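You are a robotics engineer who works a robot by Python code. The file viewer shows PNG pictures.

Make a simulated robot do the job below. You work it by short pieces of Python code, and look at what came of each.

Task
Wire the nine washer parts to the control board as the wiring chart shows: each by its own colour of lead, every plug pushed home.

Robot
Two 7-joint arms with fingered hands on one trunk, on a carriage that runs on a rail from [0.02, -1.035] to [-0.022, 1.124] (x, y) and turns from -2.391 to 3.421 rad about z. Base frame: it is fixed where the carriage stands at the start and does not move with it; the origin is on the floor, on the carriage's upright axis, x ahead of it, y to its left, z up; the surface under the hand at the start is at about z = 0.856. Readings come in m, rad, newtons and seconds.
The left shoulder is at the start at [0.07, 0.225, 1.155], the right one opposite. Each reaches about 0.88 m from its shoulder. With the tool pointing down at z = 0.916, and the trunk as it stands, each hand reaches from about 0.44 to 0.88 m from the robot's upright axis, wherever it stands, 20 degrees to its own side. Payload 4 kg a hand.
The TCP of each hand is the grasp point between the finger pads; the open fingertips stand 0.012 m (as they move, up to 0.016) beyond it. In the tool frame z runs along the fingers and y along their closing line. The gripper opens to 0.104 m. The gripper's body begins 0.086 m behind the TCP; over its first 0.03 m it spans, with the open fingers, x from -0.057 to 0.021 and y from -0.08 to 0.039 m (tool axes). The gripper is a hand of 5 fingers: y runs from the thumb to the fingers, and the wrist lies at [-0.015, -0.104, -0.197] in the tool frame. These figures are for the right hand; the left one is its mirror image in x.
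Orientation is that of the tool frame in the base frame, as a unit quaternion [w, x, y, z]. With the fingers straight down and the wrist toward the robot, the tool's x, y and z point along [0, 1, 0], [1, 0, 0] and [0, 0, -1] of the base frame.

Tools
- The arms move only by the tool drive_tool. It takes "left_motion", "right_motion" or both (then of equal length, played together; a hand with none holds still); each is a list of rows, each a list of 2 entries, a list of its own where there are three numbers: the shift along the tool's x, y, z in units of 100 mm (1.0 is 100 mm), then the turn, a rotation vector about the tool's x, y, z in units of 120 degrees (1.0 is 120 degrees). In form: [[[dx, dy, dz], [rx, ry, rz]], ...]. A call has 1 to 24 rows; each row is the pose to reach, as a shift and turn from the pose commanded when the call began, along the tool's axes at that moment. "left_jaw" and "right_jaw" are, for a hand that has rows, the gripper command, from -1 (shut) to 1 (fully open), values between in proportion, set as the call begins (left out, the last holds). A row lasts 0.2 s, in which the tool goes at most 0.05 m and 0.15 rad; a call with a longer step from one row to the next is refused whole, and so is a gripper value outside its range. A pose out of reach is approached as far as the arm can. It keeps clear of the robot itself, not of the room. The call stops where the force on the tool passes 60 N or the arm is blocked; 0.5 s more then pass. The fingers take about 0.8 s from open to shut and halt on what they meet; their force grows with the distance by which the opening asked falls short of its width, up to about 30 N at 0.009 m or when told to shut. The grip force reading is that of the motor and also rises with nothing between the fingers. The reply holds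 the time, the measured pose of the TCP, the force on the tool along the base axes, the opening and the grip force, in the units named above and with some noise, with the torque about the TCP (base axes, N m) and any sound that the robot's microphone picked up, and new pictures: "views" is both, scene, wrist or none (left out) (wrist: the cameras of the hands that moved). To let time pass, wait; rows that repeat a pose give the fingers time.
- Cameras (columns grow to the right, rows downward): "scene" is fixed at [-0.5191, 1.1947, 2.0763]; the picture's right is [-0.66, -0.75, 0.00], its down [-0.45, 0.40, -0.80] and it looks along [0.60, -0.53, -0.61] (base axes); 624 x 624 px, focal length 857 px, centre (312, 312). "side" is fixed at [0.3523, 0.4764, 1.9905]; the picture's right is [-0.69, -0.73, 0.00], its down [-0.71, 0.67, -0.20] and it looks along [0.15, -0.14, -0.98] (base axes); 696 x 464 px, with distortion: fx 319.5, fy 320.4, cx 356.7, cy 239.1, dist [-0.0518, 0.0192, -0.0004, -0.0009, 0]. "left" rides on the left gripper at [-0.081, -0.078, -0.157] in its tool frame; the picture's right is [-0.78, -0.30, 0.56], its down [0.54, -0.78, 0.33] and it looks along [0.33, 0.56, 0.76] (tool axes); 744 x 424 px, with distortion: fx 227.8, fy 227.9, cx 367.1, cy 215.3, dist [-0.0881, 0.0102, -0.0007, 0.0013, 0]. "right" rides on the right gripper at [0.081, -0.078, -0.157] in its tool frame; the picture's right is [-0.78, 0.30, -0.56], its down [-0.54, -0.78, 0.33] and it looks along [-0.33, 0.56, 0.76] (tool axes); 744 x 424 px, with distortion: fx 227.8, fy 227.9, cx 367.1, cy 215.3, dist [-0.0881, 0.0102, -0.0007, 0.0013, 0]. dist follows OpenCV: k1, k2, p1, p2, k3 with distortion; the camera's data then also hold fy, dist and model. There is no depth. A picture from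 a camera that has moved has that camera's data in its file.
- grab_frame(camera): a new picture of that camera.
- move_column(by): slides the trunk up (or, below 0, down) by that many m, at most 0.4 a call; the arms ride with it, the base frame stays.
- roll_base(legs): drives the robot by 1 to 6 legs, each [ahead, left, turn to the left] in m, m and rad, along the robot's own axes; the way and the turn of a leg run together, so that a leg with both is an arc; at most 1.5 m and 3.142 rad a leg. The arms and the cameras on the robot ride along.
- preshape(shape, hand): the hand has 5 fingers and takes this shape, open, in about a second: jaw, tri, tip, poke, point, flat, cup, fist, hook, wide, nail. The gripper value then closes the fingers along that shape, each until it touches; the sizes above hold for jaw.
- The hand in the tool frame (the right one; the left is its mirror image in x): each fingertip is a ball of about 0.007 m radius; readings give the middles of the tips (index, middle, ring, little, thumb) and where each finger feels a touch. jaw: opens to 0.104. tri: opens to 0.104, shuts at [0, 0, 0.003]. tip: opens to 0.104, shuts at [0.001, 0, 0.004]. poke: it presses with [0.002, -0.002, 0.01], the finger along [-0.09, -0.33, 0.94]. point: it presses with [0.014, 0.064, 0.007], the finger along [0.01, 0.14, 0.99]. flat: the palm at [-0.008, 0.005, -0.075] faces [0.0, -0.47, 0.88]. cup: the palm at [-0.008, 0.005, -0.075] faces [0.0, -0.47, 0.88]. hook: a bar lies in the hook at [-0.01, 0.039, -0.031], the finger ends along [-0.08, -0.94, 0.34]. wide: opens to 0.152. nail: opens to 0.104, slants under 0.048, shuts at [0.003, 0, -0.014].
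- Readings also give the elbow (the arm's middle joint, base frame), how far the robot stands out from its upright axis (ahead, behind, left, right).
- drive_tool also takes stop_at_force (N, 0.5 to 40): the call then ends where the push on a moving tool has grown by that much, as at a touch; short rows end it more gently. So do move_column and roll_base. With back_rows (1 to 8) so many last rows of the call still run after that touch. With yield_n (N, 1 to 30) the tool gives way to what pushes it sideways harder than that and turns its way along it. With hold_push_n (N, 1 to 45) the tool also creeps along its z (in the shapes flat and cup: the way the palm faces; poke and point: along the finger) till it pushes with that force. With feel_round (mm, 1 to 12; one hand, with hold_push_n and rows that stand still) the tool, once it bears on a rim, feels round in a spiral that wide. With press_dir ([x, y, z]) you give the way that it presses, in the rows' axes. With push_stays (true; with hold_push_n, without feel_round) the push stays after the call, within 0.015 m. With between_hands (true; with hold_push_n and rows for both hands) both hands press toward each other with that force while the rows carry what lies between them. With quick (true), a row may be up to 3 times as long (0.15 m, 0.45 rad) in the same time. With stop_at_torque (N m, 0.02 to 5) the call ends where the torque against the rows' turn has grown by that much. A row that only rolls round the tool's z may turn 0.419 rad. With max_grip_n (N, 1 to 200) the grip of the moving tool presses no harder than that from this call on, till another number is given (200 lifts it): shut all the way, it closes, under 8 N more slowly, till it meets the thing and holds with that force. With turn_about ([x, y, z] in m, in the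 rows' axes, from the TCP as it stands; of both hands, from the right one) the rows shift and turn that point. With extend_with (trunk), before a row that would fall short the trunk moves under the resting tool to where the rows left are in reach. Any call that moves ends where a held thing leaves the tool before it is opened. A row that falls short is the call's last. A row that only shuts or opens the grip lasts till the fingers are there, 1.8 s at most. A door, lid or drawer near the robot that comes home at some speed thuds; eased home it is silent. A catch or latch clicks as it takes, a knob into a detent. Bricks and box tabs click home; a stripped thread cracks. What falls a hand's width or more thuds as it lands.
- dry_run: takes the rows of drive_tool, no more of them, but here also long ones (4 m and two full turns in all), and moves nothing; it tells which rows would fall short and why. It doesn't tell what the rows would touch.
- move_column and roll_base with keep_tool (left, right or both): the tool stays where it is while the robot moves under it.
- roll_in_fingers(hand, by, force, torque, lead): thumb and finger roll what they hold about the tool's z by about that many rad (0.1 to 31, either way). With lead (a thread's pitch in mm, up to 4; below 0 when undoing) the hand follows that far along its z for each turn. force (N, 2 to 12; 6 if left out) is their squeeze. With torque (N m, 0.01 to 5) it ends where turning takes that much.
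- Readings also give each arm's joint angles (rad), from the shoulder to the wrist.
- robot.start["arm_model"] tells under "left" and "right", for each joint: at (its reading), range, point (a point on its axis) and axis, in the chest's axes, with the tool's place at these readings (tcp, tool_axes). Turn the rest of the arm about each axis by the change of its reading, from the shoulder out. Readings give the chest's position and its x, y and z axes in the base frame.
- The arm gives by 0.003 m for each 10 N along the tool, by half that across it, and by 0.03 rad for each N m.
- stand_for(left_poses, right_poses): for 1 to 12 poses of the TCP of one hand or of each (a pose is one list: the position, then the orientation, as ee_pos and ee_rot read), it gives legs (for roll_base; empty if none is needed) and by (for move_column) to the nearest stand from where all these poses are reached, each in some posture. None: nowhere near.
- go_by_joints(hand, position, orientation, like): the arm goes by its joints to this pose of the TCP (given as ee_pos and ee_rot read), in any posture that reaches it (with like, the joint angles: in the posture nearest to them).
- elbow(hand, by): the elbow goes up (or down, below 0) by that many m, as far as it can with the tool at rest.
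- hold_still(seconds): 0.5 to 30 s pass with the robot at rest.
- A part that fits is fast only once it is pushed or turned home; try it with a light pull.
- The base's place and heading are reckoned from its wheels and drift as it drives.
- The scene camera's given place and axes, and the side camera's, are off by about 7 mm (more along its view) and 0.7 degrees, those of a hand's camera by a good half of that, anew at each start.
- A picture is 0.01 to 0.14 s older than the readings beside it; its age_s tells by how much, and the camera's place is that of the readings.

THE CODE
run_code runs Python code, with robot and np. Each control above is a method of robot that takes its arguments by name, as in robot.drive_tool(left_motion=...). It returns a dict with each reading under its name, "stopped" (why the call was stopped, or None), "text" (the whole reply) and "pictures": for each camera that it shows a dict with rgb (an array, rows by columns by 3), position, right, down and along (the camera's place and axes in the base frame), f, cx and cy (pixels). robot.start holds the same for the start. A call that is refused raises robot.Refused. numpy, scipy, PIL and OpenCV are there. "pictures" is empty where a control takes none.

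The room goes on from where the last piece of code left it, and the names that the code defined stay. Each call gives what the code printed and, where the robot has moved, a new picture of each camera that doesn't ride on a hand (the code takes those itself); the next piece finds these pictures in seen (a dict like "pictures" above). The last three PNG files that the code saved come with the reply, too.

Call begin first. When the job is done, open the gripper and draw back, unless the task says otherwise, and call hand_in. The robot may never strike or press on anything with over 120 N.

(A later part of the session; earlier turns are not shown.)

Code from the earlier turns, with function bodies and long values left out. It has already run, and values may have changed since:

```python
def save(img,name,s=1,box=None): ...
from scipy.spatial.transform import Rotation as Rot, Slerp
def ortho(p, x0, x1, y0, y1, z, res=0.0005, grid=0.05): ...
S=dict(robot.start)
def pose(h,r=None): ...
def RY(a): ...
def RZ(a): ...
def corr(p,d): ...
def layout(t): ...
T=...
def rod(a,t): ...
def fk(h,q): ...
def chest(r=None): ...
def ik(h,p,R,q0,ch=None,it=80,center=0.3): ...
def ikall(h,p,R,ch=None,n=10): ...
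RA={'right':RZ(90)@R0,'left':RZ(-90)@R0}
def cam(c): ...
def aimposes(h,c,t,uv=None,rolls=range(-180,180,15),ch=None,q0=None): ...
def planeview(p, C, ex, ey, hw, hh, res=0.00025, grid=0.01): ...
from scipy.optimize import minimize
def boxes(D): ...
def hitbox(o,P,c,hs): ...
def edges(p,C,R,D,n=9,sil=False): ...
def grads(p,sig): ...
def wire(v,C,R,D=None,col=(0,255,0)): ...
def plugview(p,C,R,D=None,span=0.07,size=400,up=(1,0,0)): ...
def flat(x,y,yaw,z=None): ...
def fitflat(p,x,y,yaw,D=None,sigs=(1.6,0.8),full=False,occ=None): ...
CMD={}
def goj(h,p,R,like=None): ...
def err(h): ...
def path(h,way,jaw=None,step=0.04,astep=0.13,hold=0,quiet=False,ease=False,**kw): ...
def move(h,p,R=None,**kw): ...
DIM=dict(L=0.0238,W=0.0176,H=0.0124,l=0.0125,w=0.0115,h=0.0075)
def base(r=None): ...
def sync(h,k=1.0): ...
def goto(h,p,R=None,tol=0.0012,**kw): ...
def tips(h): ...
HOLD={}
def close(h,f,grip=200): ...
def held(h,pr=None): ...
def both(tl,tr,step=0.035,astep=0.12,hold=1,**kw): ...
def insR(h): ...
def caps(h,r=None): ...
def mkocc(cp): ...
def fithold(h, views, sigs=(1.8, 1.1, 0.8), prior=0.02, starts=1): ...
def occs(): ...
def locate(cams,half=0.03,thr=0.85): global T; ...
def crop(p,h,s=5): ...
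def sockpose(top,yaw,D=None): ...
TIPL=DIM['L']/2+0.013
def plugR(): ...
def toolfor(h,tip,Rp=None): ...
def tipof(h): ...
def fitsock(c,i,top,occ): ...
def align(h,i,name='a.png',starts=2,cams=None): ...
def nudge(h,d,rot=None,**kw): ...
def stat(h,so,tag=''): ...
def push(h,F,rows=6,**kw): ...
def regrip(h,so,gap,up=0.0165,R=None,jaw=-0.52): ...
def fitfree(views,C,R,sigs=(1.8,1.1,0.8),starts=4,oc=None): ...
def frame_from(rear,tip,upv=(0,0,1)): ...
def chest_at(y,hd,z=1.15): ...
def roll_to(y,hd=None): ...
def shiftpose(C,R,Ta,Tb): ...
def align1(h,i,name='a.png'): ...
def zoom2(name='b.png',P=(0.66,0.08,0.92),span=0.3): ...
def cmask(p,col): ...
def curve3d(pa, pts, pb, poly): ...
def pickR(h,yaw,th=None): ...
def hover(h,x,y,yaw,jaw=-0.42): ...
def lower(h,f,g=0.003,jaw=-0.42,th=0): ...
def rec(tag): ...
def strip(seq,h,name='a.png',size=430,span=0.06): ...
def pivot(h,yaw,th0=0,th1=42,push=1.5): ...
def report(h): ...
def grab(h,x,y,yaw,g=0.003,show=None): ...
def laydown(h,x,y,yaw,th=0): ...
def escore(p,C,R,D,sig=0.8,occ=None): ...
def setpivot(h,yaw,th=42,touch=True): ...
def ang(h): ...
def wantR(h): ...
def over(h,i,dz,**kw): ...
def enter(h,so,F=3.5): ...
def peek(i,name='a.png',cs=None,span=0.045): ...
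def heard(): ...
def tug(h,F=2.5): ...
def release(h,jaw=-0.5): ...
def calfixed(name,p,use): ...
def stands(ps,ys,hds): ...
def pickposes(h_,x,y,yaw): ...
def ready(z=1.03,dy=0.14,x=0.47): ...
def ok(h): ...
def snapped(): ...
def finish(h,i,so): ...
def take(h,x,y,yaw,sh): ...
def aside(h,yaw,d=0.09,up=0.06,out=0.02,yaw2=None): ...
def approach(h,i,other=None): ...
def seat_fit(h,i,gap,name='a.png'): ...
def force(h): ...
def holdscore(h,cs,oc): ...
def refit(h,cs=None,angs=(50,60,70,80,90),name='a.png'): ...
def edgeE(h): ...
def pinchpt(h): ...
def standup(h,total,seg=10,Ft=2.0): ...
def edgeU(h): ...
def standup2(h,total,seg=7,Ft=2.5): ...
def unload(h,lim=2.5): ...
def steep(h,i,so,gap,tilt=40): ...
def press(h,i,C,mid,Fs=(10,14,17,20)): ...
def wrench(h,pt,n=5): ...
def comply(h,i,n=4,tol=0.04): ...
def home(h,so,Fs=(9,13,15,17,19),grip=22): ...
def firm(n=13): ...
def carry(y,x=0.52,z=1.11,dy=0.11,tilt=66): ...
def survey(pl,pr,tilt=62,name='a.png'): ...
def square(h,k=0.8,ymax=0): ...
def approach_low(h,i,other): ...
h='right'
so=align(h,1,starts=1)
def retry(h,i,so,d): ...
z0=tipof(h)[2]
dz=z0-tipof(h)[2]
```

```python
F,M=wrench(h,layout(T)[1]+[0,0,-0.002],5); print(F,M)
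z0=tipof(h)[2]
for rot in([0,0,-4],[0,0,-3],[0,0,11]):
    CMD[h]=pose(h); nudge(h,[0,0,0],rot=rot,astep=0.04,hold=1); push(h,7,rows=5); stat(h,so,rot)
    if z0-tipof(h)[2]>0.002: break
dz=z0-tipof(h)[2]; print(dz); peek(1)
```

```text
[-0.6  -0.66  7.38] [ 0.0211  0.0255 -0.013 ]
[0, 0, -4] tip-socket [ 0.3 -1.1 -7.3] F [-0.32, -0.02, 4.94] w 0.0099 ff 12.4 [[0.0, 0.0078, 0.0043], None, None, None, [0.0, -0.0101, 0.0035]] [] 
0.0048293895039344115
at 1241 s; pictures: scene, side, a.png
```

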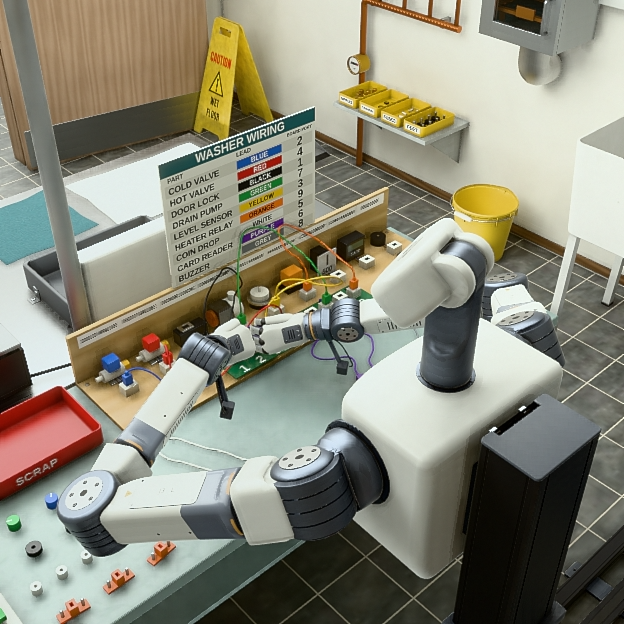

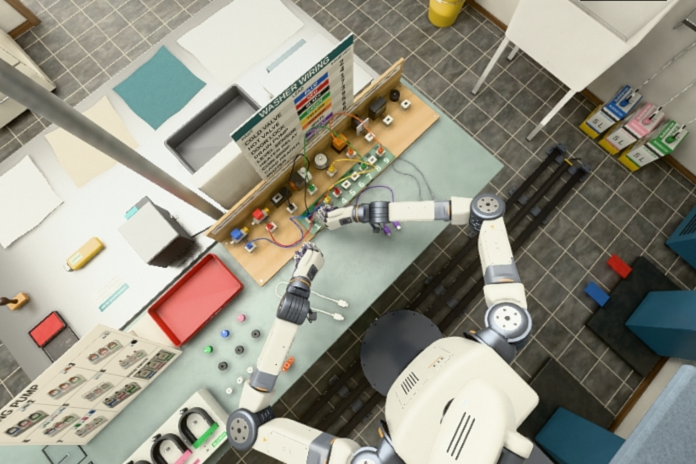

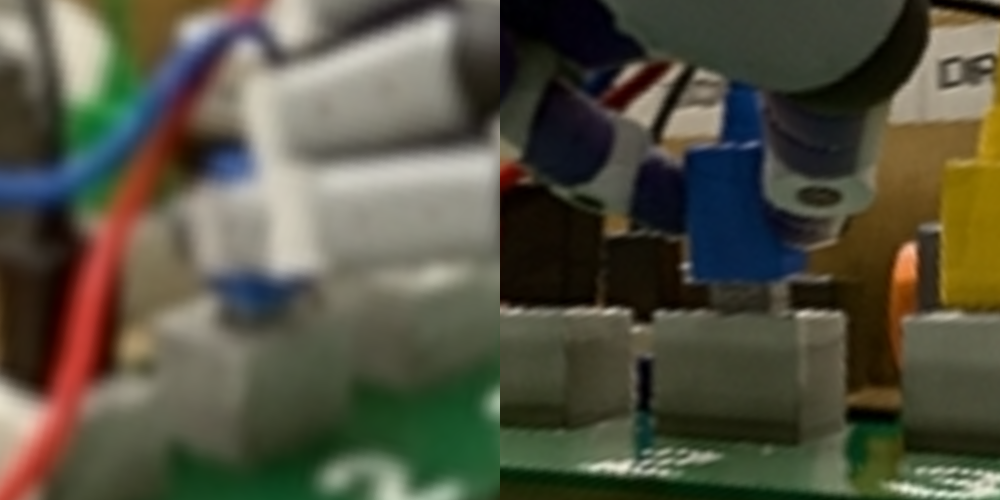

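```python
r=home(h,so); print('home',r)
if r:
    r=tug(h); print('holds',r)
    if r: release(h)
peek(1); zoom2('b.png',(0.70,0.40,0.95),0.55)
```

```text
9 tip-socket [ 0.4 -1.2 -8.4] F [0.65, 0.16, 6.89] w 0.0078 ff 22.7 [[0.0, 0.0089, 0.0047], None, None, None, [0.0, -0.0078, 0.0032]] [] 
13 tip-socket [ 1.6 -0.8 -9.9] F [0.04, -0.32, 10.12] w 0.0078 ff 22.3 [[-0.0002, 0.0089, 0.0042], None, None, None, [-0.0013, -0.0088, 0.0033]] [] 
  F [ 2.1 -0.6 10.1] M [-0.009  0.085  0.033] twist -0.014 [[0.0008, 0.0087, 0.0037], None, None, None, [0.0002, -0.0085, 0.0029]]
  F [ 2.6  0.4 10.5] M [-0.03   0.077  0.011] twist -0.025 [[-0.0004, 0.0084, 0.0038], None, None, None, [0.0, -0.009, 0.0032]]
15 tip-socket [  2.7  -1.7 -12.6] F [0.4, -1.31, 11.63] w 0.0079 ff 22.5 [[-0.0004, 0.0089, 0.0042], None, None, None, [0.0008, -0.0095, 0.0026]] ['heard: snap'] 
seat tip-socket [  2.8  -1.8 -12.6] F [0.99, -0.69, 14.5] w 0.0079 ff 22.5 [[0.0001, 0.0095, 0.003], None, None, None, [-0.0004, -0.0088, 0.0039]] [] 
home True
tug: force -3.52 rose mm 2.8 [] steps 5
holds True
at 1258 s; pictures: scene, side, a.png, b.png
```

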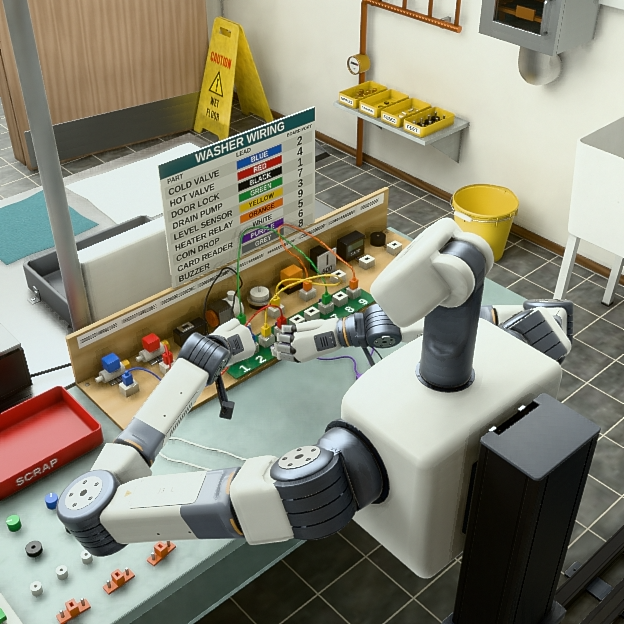

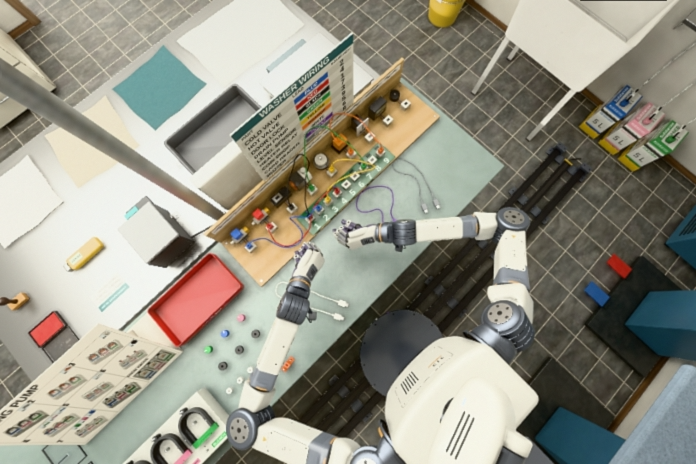

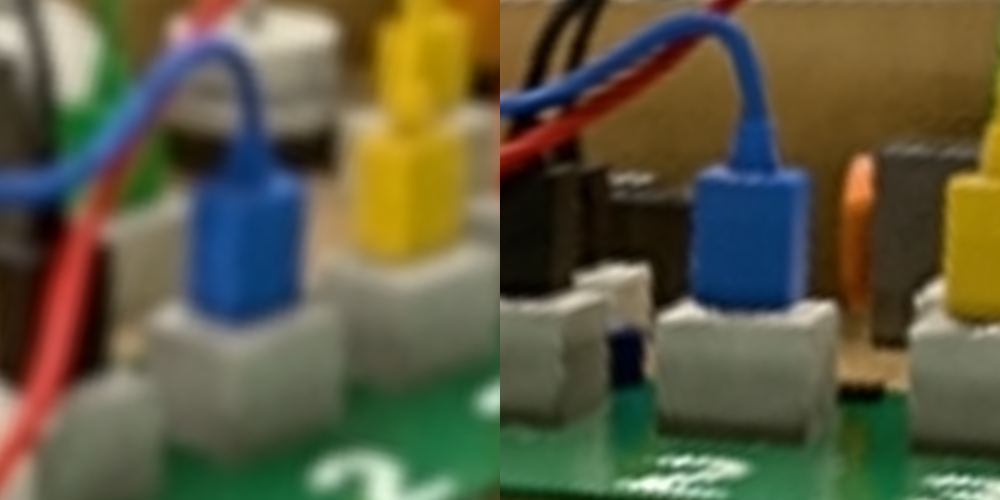

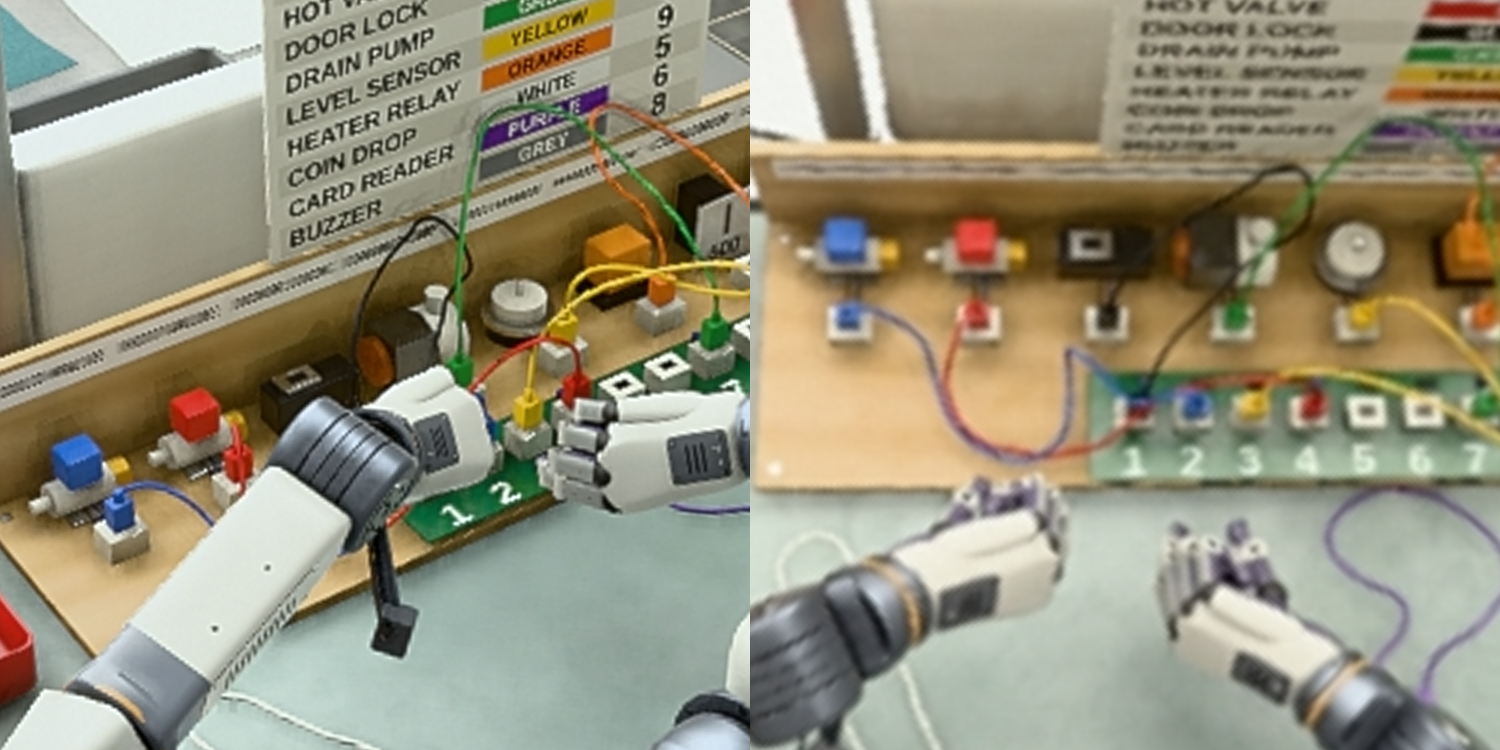

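```python
both((CMD['left'][0]+[-0.06,0.02,0.05],CMD['left'][1]),(CMD['right'][0]+[-0.02,0,0.09],CMD['right'][1]),step=0.025)
ready(z=1.05)
print(stands(pickposes('left',0.365,0.545,30)+pickposes('right',0.385,0.505,30),np.arange(0.25,0.61,0.05),[10,20,30]))
cl,cr=cam('left'),cam('right')
save(np.hstack([ortho(c_,0.32,0.68,0.35,0.8,0.855,res=0.0006) for c_ in(cl,cr)]),'a.png')
```

```text
left t 1259.8 pos [0.5263, 0.4934, 1.0513] F [-0.8, 1.0, -0.1] M [-0.02, 0.01, 0.0] w 0.026 ff 0.0 stop None
right t 1259.8 pos [0.5486, 0.3384, 1.0418] F [0.0, 0.1, -0.6] M [0.02, -0.01, 0.03] w 0.0247 ff 0.1 stop None
left t 1262.8 pos [0.4576, 0.6109, 1.0478] F [0.0, -0.3, 0.1] M [-0.04, -0.01, 0.01] w 0.0294 ff 0.1 stop None
right t 1262.8 pos [0.4578, 0.3274, 1.0486] F [0.0, -0.1, 0.2] M [0.02, 0.01, 0.01] w 0.0278 ff 0.0 stop None
[(0.47, 0.3, 30), (0.46, 0.35, 30), (0.42, 0.3, 20), (0.4, 0.45, 20), (0.4, 0.35, 20)]
at 1263 s; pictures: scene, side, a.png
```

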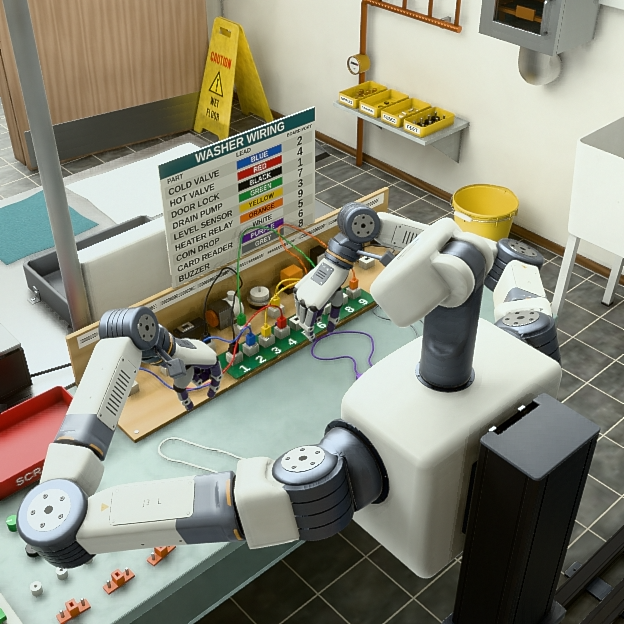

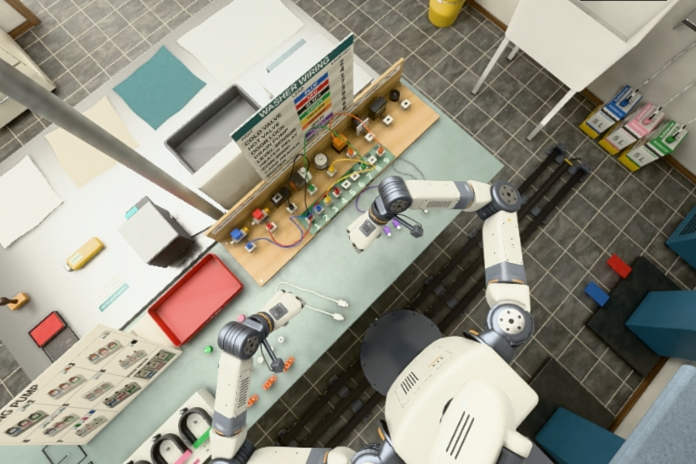

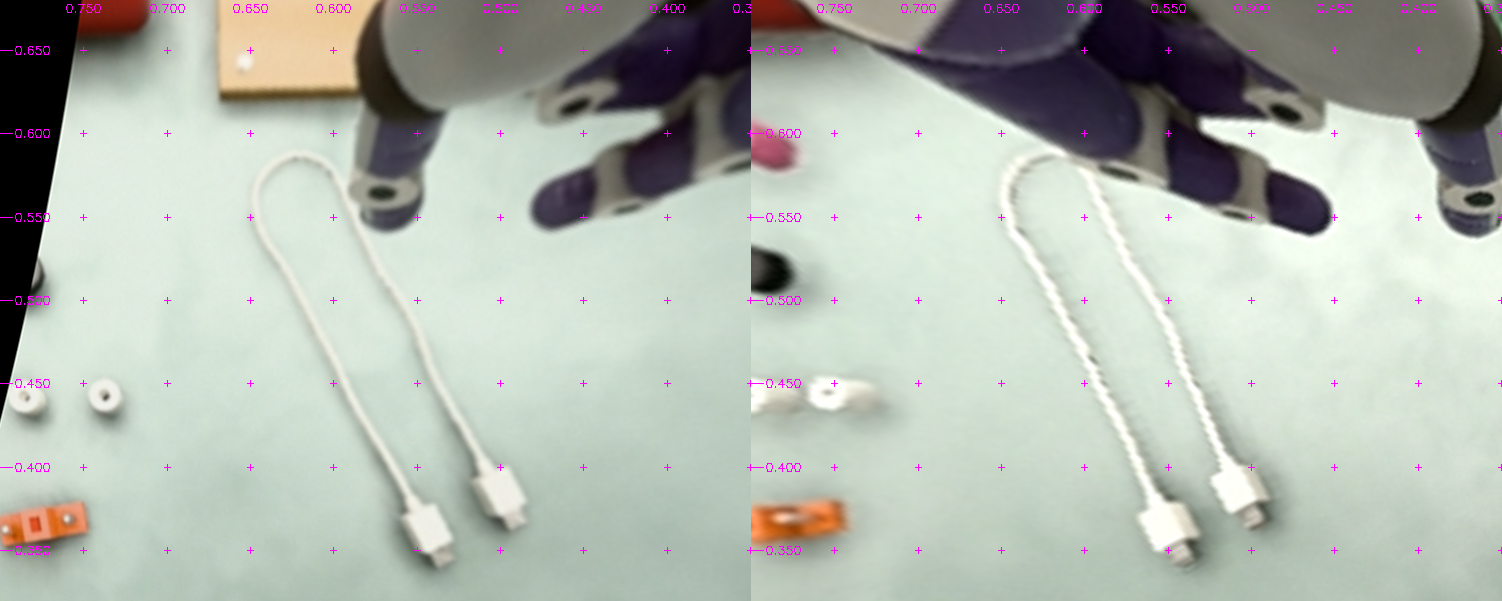

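```python
def edges(p,C,R,D,n=9,sil=False):
    o=R.T@(np.array(p['position'])-C); pts=[];dirs=[];ws=[]; dist=np.linalg.norm(o)
    B=boxes(D)
    for bi,(c,hs) in enumerate(B):
        for ax in range(3):
            a,b=[i for i in range(3) if i!=ax]
            for sa in(-1,1):
                for sb in(-1,1):
                    ga=(sa*(o[a]-c[a])-hs[a])/dist; gb=(sb*(o[b]-c[b])-hs[b])/dist
                    if not(ga>0 or gb>0): continue
                    w=0.4*np.clip((min(ga,gb)-0.08)/0.15,0,1) if(ga>0 and gb>0) else 1
                    if w==0: continue
                    P=np.tile(c,(n,1)); P[:,ax]+=np.linspace(-0.8,0.8,n)*hs[ax]; P[:,a]+=sa*hs[a]; P[:,b]+=sb*hs[b]
                    oc,oh=B[1-bi]; m=~hitbox(o,P,oc,oh-0.0002)
                    e=np.zeros(3); e[ax]=1
                    pts.append(P[m]); dirs.append(np.tile(e,(m.sum(),1))); ws.append(np.full(m.sum(),hs[ax]*w))
    return np.vstack(pts)@R.T+C,np.vstack(dirs)@R.T,np.concatenate(ws)
roll_to(0.38,22); ready(z=1.0,dy=0.11,x=0.44)
sh=[]; sh2=[]; f2=None
f=take('right',0.386,0.504,27,sh)
if f is not None and aside('right',f[2],d=0.085,out=0.03,yaw2=28):
    cl=cam('left'); g=fitflat(cl,0.364,0.546,27,sigs=(2.5,1.6,0.8),occ=occs()); print(g)
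    f2=take('left',g[0],g[1],g[2],sh2)
save(np.vstack([np.hstack(sh),np.hstack(sh2)]) if len(sh2)==len(sh) else np.hstack(sh+sh2),'a.png'); ok('right')
```

```text
base [-0.0068  0.3805  0.379 ] None
left t 1266.9 pos [0.3613, 0.6445, 0.9989] F [0.1, -0.8, 0.0] M [0.0, 0.02, 0.0] w 0.0295 ff 0.0 stop None
right t 1266.9 pos [0.4438, 0.4404, 0.9996] F [0.0, 0.8, -0.8] M [-0.04, 0.01, 0.01] w 0.0278 ff 0.1 stop None
fit [ 0.3882  0.5052 27.591   1.9939]
lowered: xy err [0.9 0.6] z 0.8625 None
closed 0.0117 5.8 [[0.0014, 0.0091, 0.0047], None, None, None, [0.0004, -0.0095, 0.0032]]
right held 0.0117 5.8 [[0.0014, 0.0091, 0.0047], None, None, None, [0.0004, -0.0095, 0.0032]]
pivoted, z 0.8619 [[0.001, 0.01, 0.0046], None, None, None, [0.0004, -0.0089, 0.003]]
right moved mm [0.6 2.8 1.1] deg [  1.9 -13.9   1. ] score 2.99
right angle to tool z 68.6 contacts in plug frame [[-4.2, -11.8, 1.5], [-4.5, 5.5, 1.5]] ff 10.2
right held 0.0106 10.2 [[0.0008, 0.0096, 0.0043], None, None, None, [0.0005, -0.0077, 0.0035]]
right held 0.0094 10.4 [[0.0009, 0.0095, 0.0049], None, None, None, [0.0001, -0.0077, 0.0028]]
(np.float64(0.36419524320169294), np.float64(0.5463597307907537), np.float64(32.25870141127409), np.float64(1.2991317308188037))
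fit [ 0.3642  0.5467 27.8142  1.7899]
lowered: xy err [-1.7 -0.2] z 0.8625 None
closed 0.013 5.6 [[-0.0008, 0.0103, 0.0058], None, None, None, [-0.001, -0.0093, 0.0032]]
left held 0.013 5.6 [[-0.0008, 0.0103, 0.0058], None, None, None, [-0.001, -0.0093, 0.0032]]
pivoted, z 0.8619 [[-0.0005, 0.0096, 0.0038], None, None, None, [-0.001, -0.0083, 0.0036]]
left moved mm [ 0.4 -1.2  1.5] deg [ 0.8 -8.3  3.4] score 2.91
left angle to tool z 63.5 contacts in plug frame [[-3.6, 10.0, 0.3], [-4.5, -7.0, 1.0]] ff 10.8
left held 0.0111 10.8 [[-0.0008, 0.0092, 0.0039], None, None, None, [-0.001, -0.0078, 0.0036]]
right held 0.0114 10.5 [[0.0006, 0.0102, 0.0044], None, None, None, [0.001, -0.0075, 0.0027]]
at 1297 s; pictures: scene, side, a.png
```

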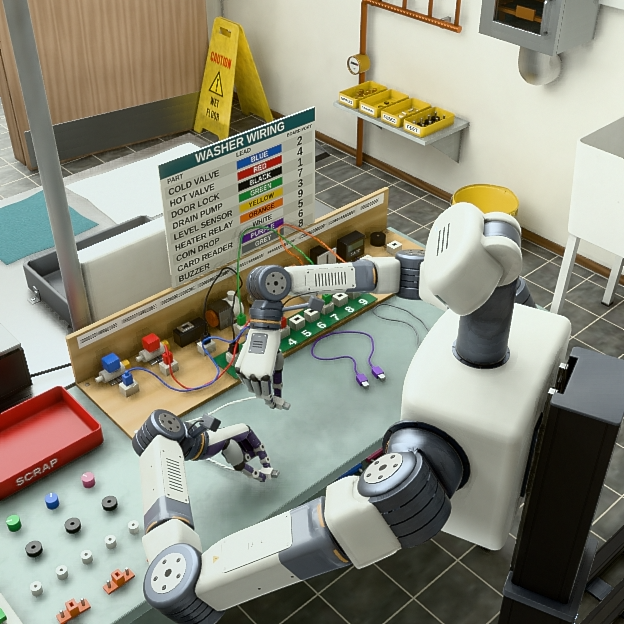

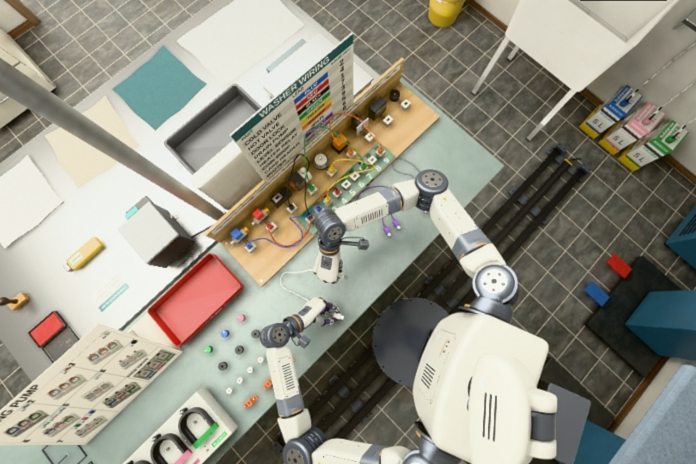

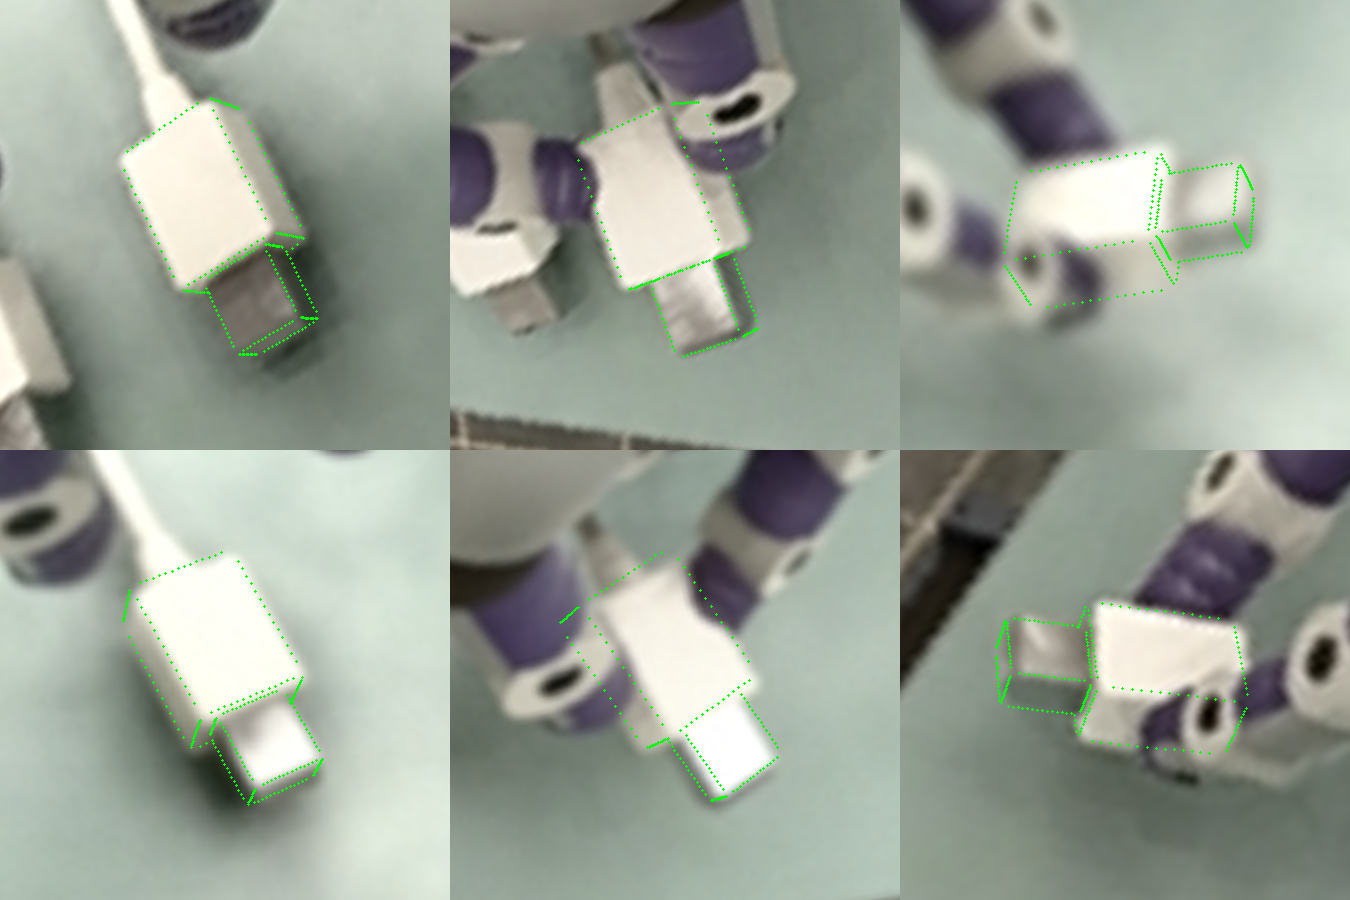

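```python
firm(12)
h='left'; move(h,CMD[h][0]+RZ(27)@[0.025,0,0.06],pickR(h,26,10),step=0.012,quiet=True); ok(h)
b=base(); Q=RZ(np.degrees(b[2])); o=np.array([b[0],b[1],0])
both((o+Q@[0.46,0.04,1.06],pickR('left',24,-20)),(o+Q@[0.47,-0.13,1.06],pickR('right',24,-20)),step=0.018,astep=0.09)
if carry(0.09,dy=0.10,tilt=64):
    survey([0.56,0.14,1.03],[0.60,-0.05,1.02],tilt=58)
    zoom2('b.png',(0.68,0.07,0.98),0.5)
```

```text
left held 0.0117 11.5 [[-0.0025, 0.0098, 0.0041], None, None, None, [-0.0018, -0.0083, 0.0034]]
left t 1301.9 pos [0.4039, 0.5875, 1.0603] F [0.3, 0.4, 0.1] M [0.02, 0.03, -0.01] w 0.0117 ff 12.4 stop None
right t 1301.9 pos [0.4774, 0.4343, 1.0594] F [-0.5, -0.4, -0.6] M [0.0, 0.01, 0.04] w 0.009 ff 12.4 stop None
   > left_touch: [[-0.0017, 0.0099, 0.0046], -, -, -, [-0.0015, -0.0071, 0.0033]]
   > right_touch: [[0.0011, 0.0106, 0.0042], -, -, -, [0.0008, -0.0079, 0.0032]]
left t 1304.5 pos [0.4378, 0.6656, 1.1109] F [0.1, 1.0, -0.4] M [-0.01, -0.01, -0.03] w 0.0117 ff 12.2 stop None
right t 1304.5 pos [0.5121, 0.4814, 1.1091] F [-0.9, -0.4, 0.0] M [0.01, 0.03, -0.01] w 0.0095 ff 12.0 stop None
   > left_touch: [[-0.0019, 0.01, 0.0044], -, -, -, [-0.0011, -0.0076, 0.0033]]
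   > right_touch: [[0.0013, 0.0102, 0.0035], -, -, -, [0.0014, -0.0079, 0.0033]]
left held 0.0117 12.2 [[-0.0019, 0.01, 0.0044], None, None, None, [-0.0011, -0.0076, 0.0033]]
right held 0.0095 12.0 [[0.0013, 0.0102, 0.0035], None, None, None, [0.0014, -0.0079, 0.0033]]
base [-0.005   0.3797  0.011 ] None
   > left_touch: [[-0.0015, 0.0124, 0.004], -, -, -, [-0.0021, -0.0074, 0.0031]]
   > right_touch: [[0.0015, 0.0106, 0.0038], -, -, -, [0.0004, -0.008, 0.0027]]
base [-0.0033  0.0963  0.023 ] None
   > left_touch: [[-0.0026, 0.0101, 0.0034], -, -, -, [-0.0017, -0.0071, 0.0019]]
   > right_touch: [[0.0028, 0.0103, 0.0037], -, -, -, [0.0023, -0.0078, 0.0032]]
left held 0.0117 11.8 [[-0.0021, 0.01, 0.0036], None, None, None, [-0.0018, -0.0071, 0.0023]]
right held 0.0098 11.8 [[0.003, 0.01, 0.004], None, None, None, [0.003, -0.0081, 0.0027]]
left t 1311.7 pos [0.5599, 0.1394, 1.0308] F [0.6, 0.7, -1.1] M [0.01, 0.01, 0.03] w 0.0117 ff 11.8 stop None
right t 1311.7 pos [0.6004, -0.0481, 1.0219] F [0.3, -0.2, -0.2] M [-0.03, -0.03, -0.02] w 0.0098 ff 11.6 stop None
   > left_touch: [[-0.0018, 0.0104, 0.004], -, -, -, [-0.0019, -0.0074, 0.003]]
   > right_touch: [[0.0023, 0.0102, 0.0045], -, -, -, [0.003, -0.008, 0.0031]]
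board [0.6821 0.2024 0.8894 0.0182] [(0, [4, 5, 7], [0.7, 0.0]), (1, [5, 7, 15, 16, 17], [-0.0, 0.2])]
left held 0.0117 11.8 [[-0.0018, 0.0104, 0.004], None, None, None, [-0.0019, -0.0074, 0.003]]
left moved mm [-0.7 -1.7  1.7] deg [ 0.3 -3.3  2.8] score 1.77
left moved mm [-1.3 -1.6  0.7] deg [-2.9  1.5 -0. ] score 2.06
left moved mm [ 3.9 -2.2 -0.6] deg [ 2.1 -1.6 -4. ] score 1.67
left angle to tool z 66.5 contacts in plug frame [[-2.6, 10.5, 0.8], [-2.9, -7.3, 0.8]] ff 11.8
right held 0.0098 11.6 [[0.0023, 0.0102, 0.0045], None, None, None, [0.003, -0.008, 0.0031]]
right moved mm [2.  2.4 2. ] deg [  0.1 -12.7   0.3] score 2.7
right moved mm [2.2 2.  0.7] deg [-0.9 -2.4  1. ] score 2.78
right moved mm [ 1.9  2.6 -1.3] deg [0.6 5.9 0.3] score 2.62
right angle to tool z 70.4 contacts in plug frame [[-6.4, -11.0, 0.1], [-5.9, 7.2, 2.0]] ff 11.6
at 1312 s; pictures: scene, side, t.png, a.png, b.png
```

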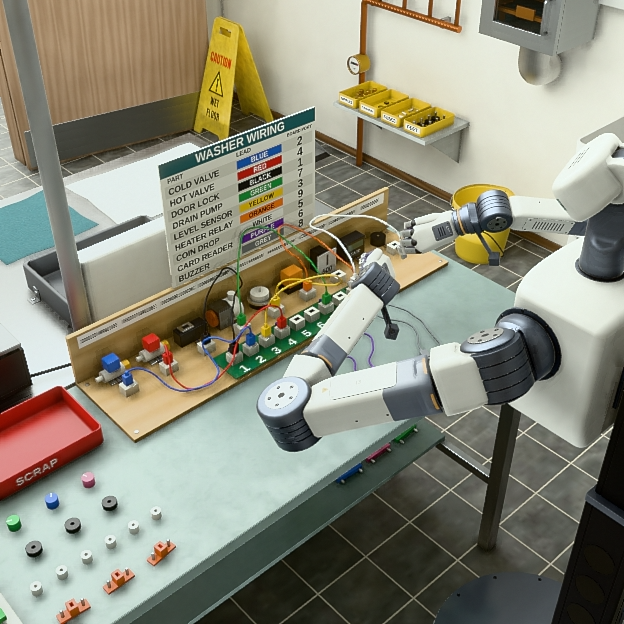

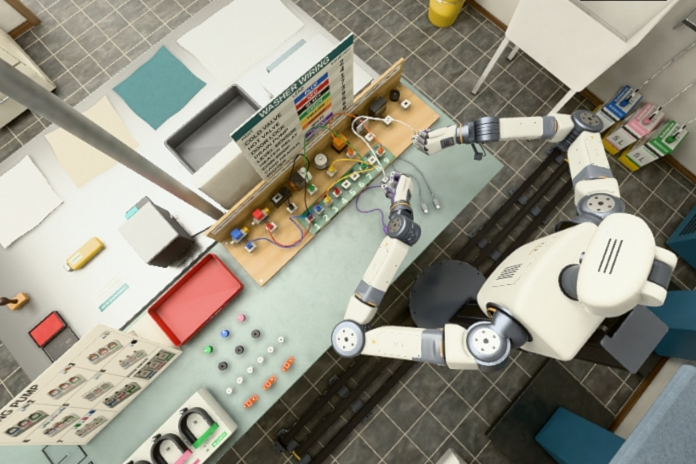

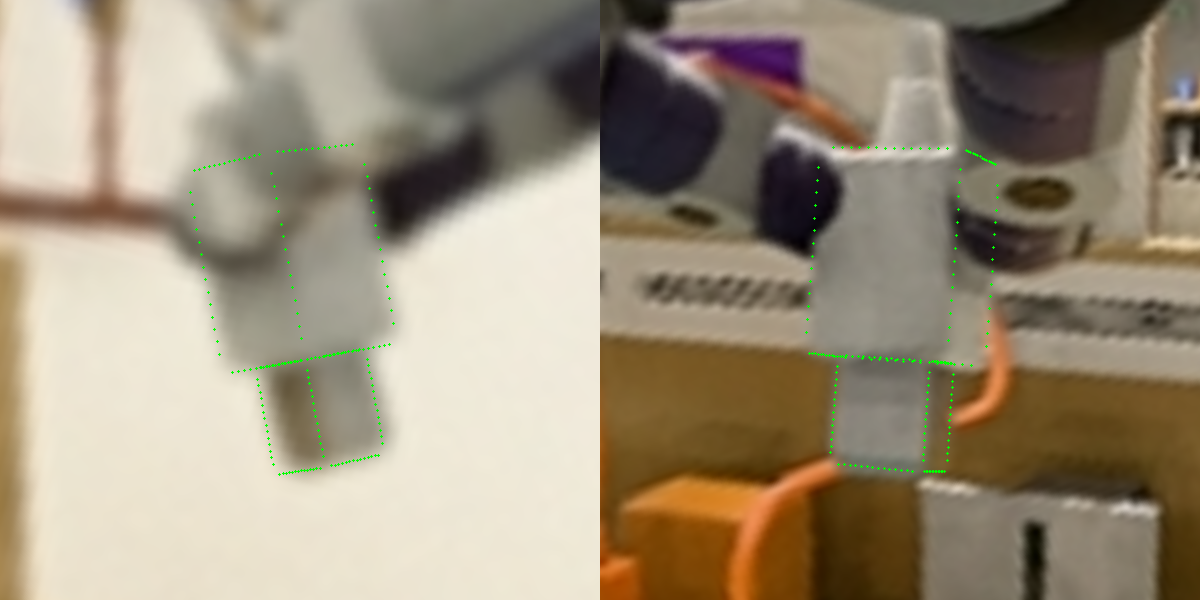

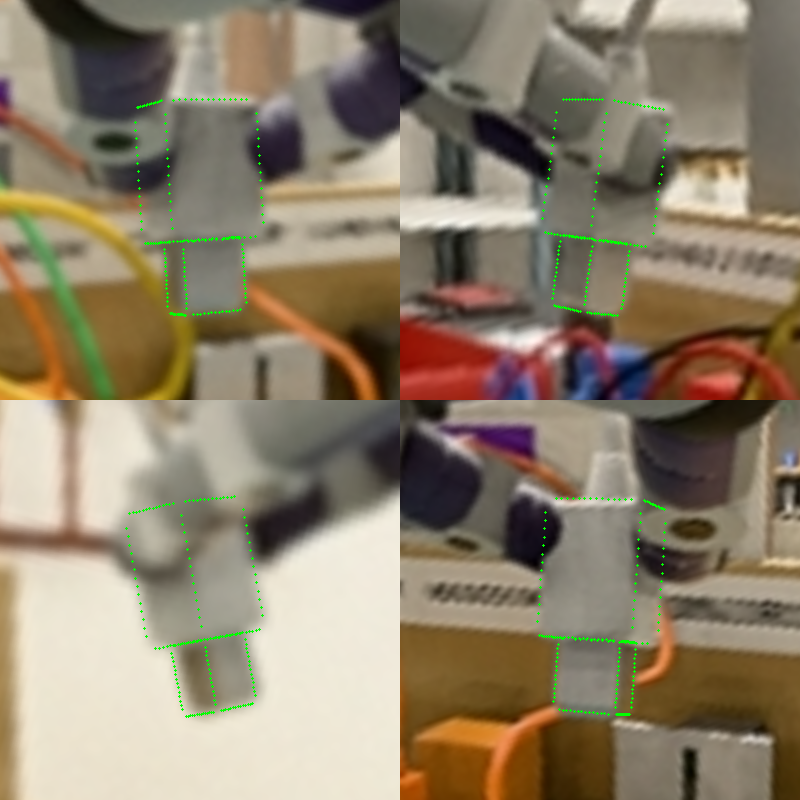

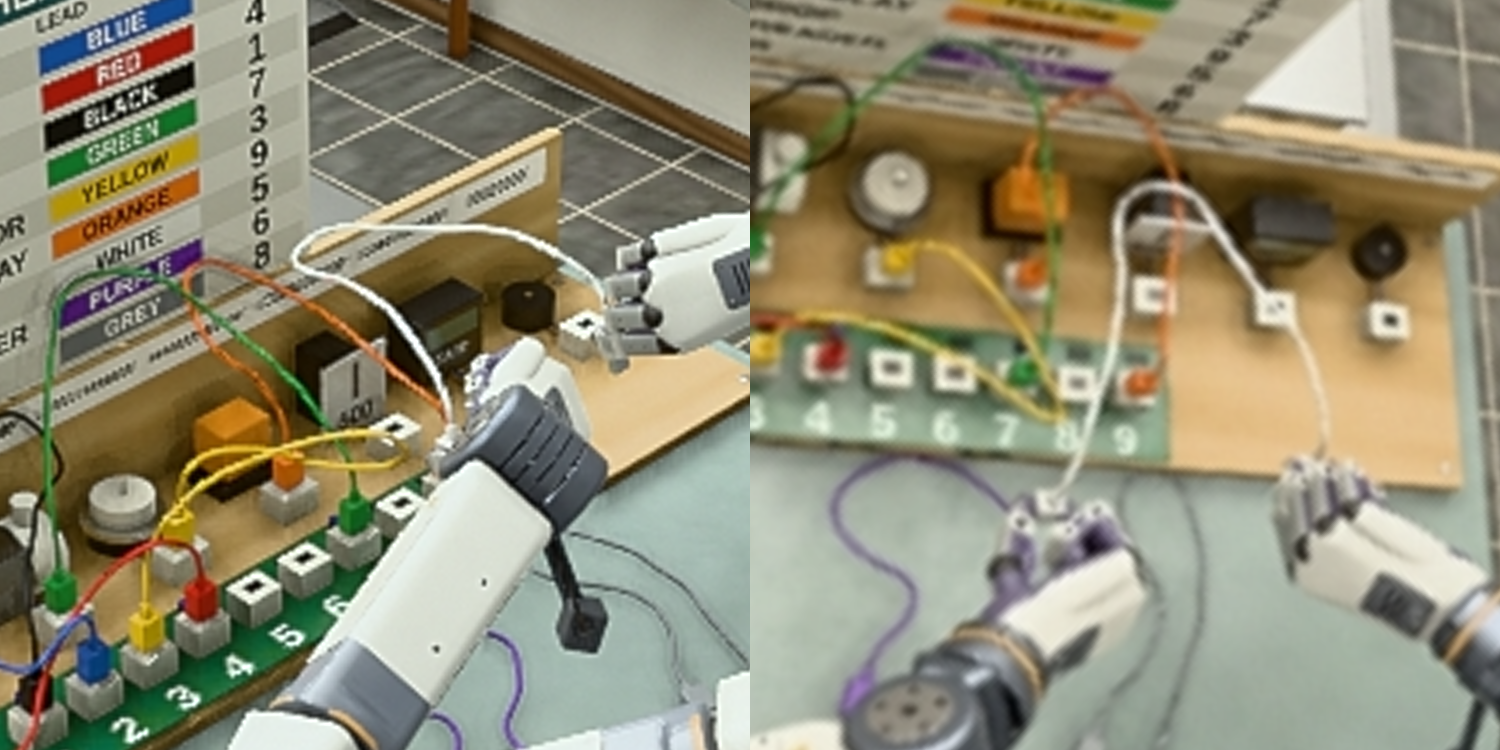

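```python
h='right'
Rn=RZ(1)@RY(-48)@RA[h]; p=np.array([0.70,-0.07,0.865+0.012])-(Rn@(HOLD[h][0]+HOLD[h][1][:,0]*TIPL))
both(([0.575,0.10,1.01],RY(-58)@RA['left']),(p+[0,0,0.02],Rn),step=0.015,astep=0.08)
move(h,p,step=0.008,quiet=True)
nudge(h,[0,0,-0.018],step=0.0015,stop_at_force=3); print(force(h),edgeE(h)); push(h,4,rows=4); print(force(h),edgeE(h))
for k in range(4):
    nudge(h,[-0.0035,0,0],step=0.0015,hold=2); f=force(h); print(f,S[h+'_touch'])
    nudge(h,[0,0,np.clip((f[2]-4)*0.0003,-0.001,0.0015)],hold=0)
cs=[cam('left'),cam('right')]
nudge(h,[0,0,0.025],step=0.008,hold=2); sync(h); ok(h)
refit(h,angs=(42,50,58,66))
```

```text
left t 1314.7 pos [0.5744, 0.0994, 1.0108] F [-0.5, -0.7, 0.7] M [0.0, -0.03, -0.03] w 0.0117 ff 12.1 stop None
right t 1314.7 pos [0.7098, -0.0682, 0.9306] F [0.4, 0.6, -0.1] M [0.0, -0.02, 0.02] w 0.0098 ff 11.8 stop None
   > left_touch: [[-0.0025, 0.0102, 0.0047], -, -, -, [-0.0019, -0.0081, 0.0025]]
   > right_touch: [[0.0037, 0.0102, 0.0033], -, -, -, [0.0024, -0.0081, 0.0036]]
[-0.1  0.   1.4] [ 0.7033 -0.0702  0.8597]
[0.51 0.35 2.1 ] [ 0.7033 -0.0705  0.859 ]
[0.84 0.62 3.63] [[0.0017, 0.0106, 0.0039], None, None, None, [0.0011, -0.008, 0.0035]]
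[ 1.61 -0.25  4.13] [[0.0025, 0.0102, 0.0038], None, None, None, [0.0006, -0.0076, 0.004]]
[ 1.66 -0.3   4.57] [[0.0024, 0.0103, 0.0043], None, None, None, [0.0019, -0.0081, 0.0024]]
[ 1.15 -0.4   5.1 ] [[0.0022, 0.0104, 0.004], None, None, None, [0.0026, -0.008, 0.0028]]
right held 0.0105 12.4 [[0.0021, 0.0096, 0.0044], None, None, None, [0.0022, -0.0082, 0.0033]]
right moved mm [-0.6  0.3  5.1] deg [ 0.3 -8.9  0.1] score 2.2
right moved mm [0.  1.9 2.8] deg [  1.1 -10.1  -4.4] score 2.36
right moved mm [0.8 1.7 1.5] deg [  0.3 -11.8  -0.6] score 2.55
right moved mm [0.8 1.7 0.8] deg [ 0.6 -4.4 -1.3] score 2.62
right angle to tool z 70.4 contacts in plug frame [[-4.3, -10.7, 0.6], [-5.0, 7.1, 1.5]] ff 12.4
at 1328 s; pictures: scene, side, a.png
```

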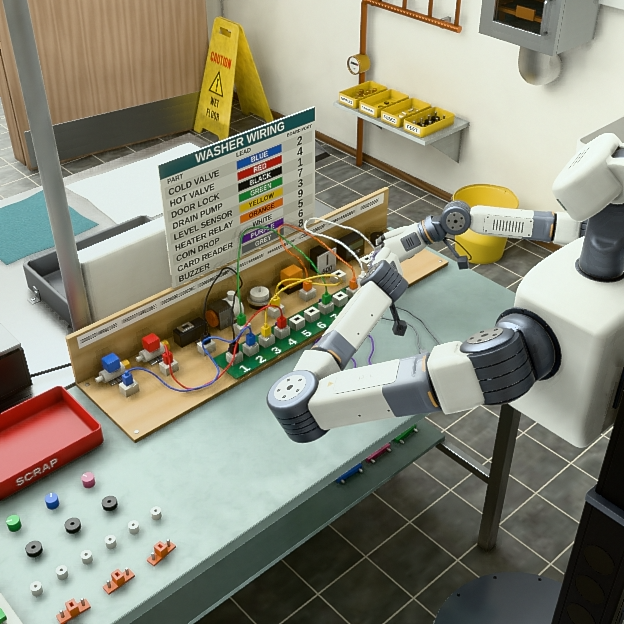

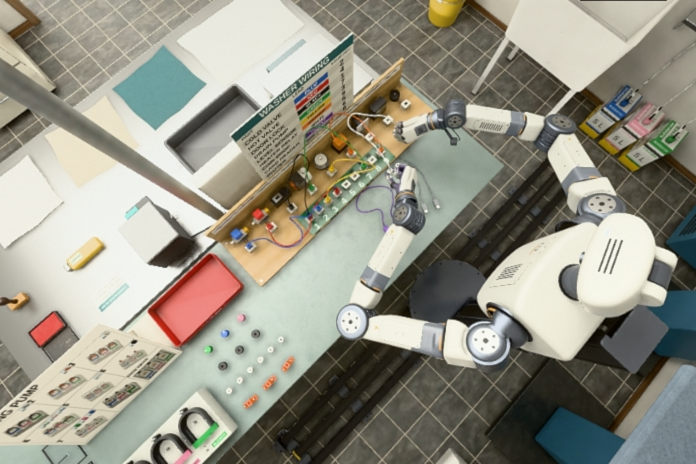

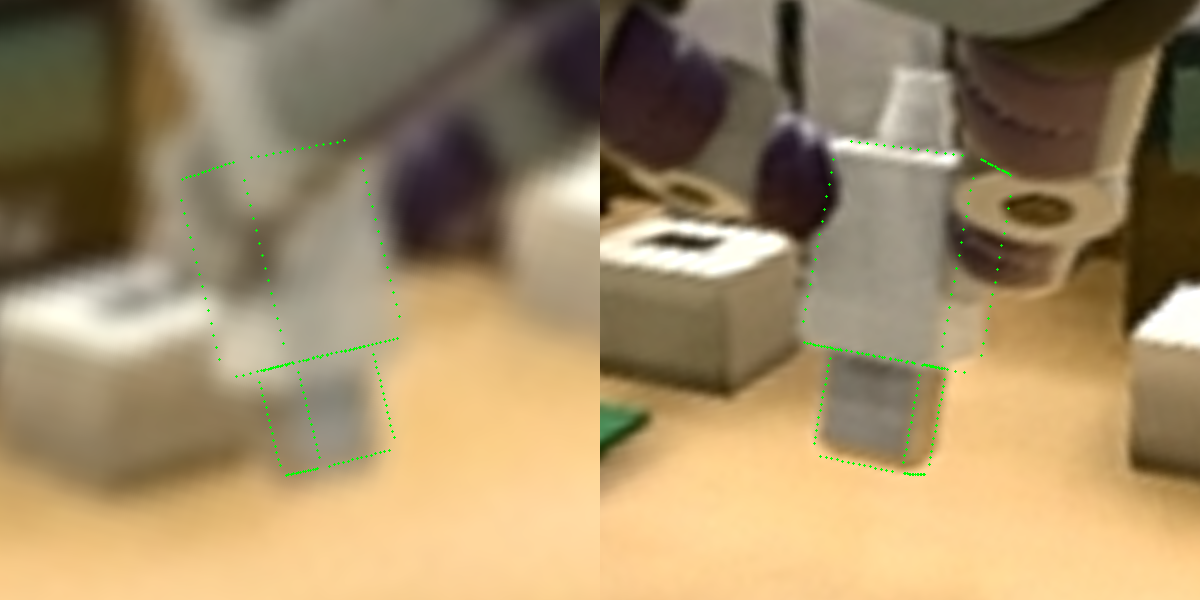

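```python
def fixfit(h,cs,a,oc):
    t=S.get(h+'_touch'); gm=np.mean([t[0],t[4]],0); tp,tR=pose(h)
    Rrel=(RY(-a)@RA[h]).T@np.array([[0,0,-1.],[0,-1,0],[-1,0,0]]); c0=gm+Rrel@[0.004,0,-0.001]
    def get(v): return c0+Rrel@(v[:3]*1e-3),Rrel@Rot.from_rotvec([v[3]*0.05,0,v[4]*0.05]).as_matrix()
    v=np.zeros(5)
    for sig in(1.8,1.1,0.8):
        def f(v):
            c,R=get(v); return -sum(escore(c_,tp+tR@c,tR@R,DIM,sig,oc) for c_ in cs)+0.04*((v/[4,2,2.5,1.5,2])**2).sum()
        s=minimize(f,v,method='Nelder-Mead',options=dict(initial_simplex=np.vstack([v,v+np.eye(5)*sig*0.8]),xatol=0.05,fatol=5e-4,maxfev=400)); v=s.x
    return get(v),-s.fun,v
move('left',[0.60,0.10,0.99],RZ(-25)@RY(-52)@RA['left'],step=0.015,quiet=True,hold=2); sync('left'); ok('left')
cs=[cam('left'),cam('right')]; oc=occs(); cols=[]; res={}
for a in(50,57,64,70):
    H,sc,v=fixfit('right',cs,a,oc); res[a]=H; HOLD['right']=H; print(a,round(sc,2),v.round(1))
    cols.append(np.vstack([plugview(c_,*held('right'),size=380,up=(0,0,1)) for c_ in cs]))
save(np.hstack(cols),'a.png')
```

```text
left held 0.0118 11.7 [[-0.0021, 0.0106, 0.0036], None, None, None, [-0.0023, -0.0066, 0.0029]]
50 1.9 [-1.3  2.8  1.9  0.2 -0.5]
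57 2.08 [-1.1  2.1  0.3  0.1  0.4]
64 2.07 [ 0.1  1.8 -1.9 -0.1  0.9]
70 2.04 [ 0.   2.2 -2.1  0.1  0.5]
at 1330 s; pictures: scene, side, a.png
```

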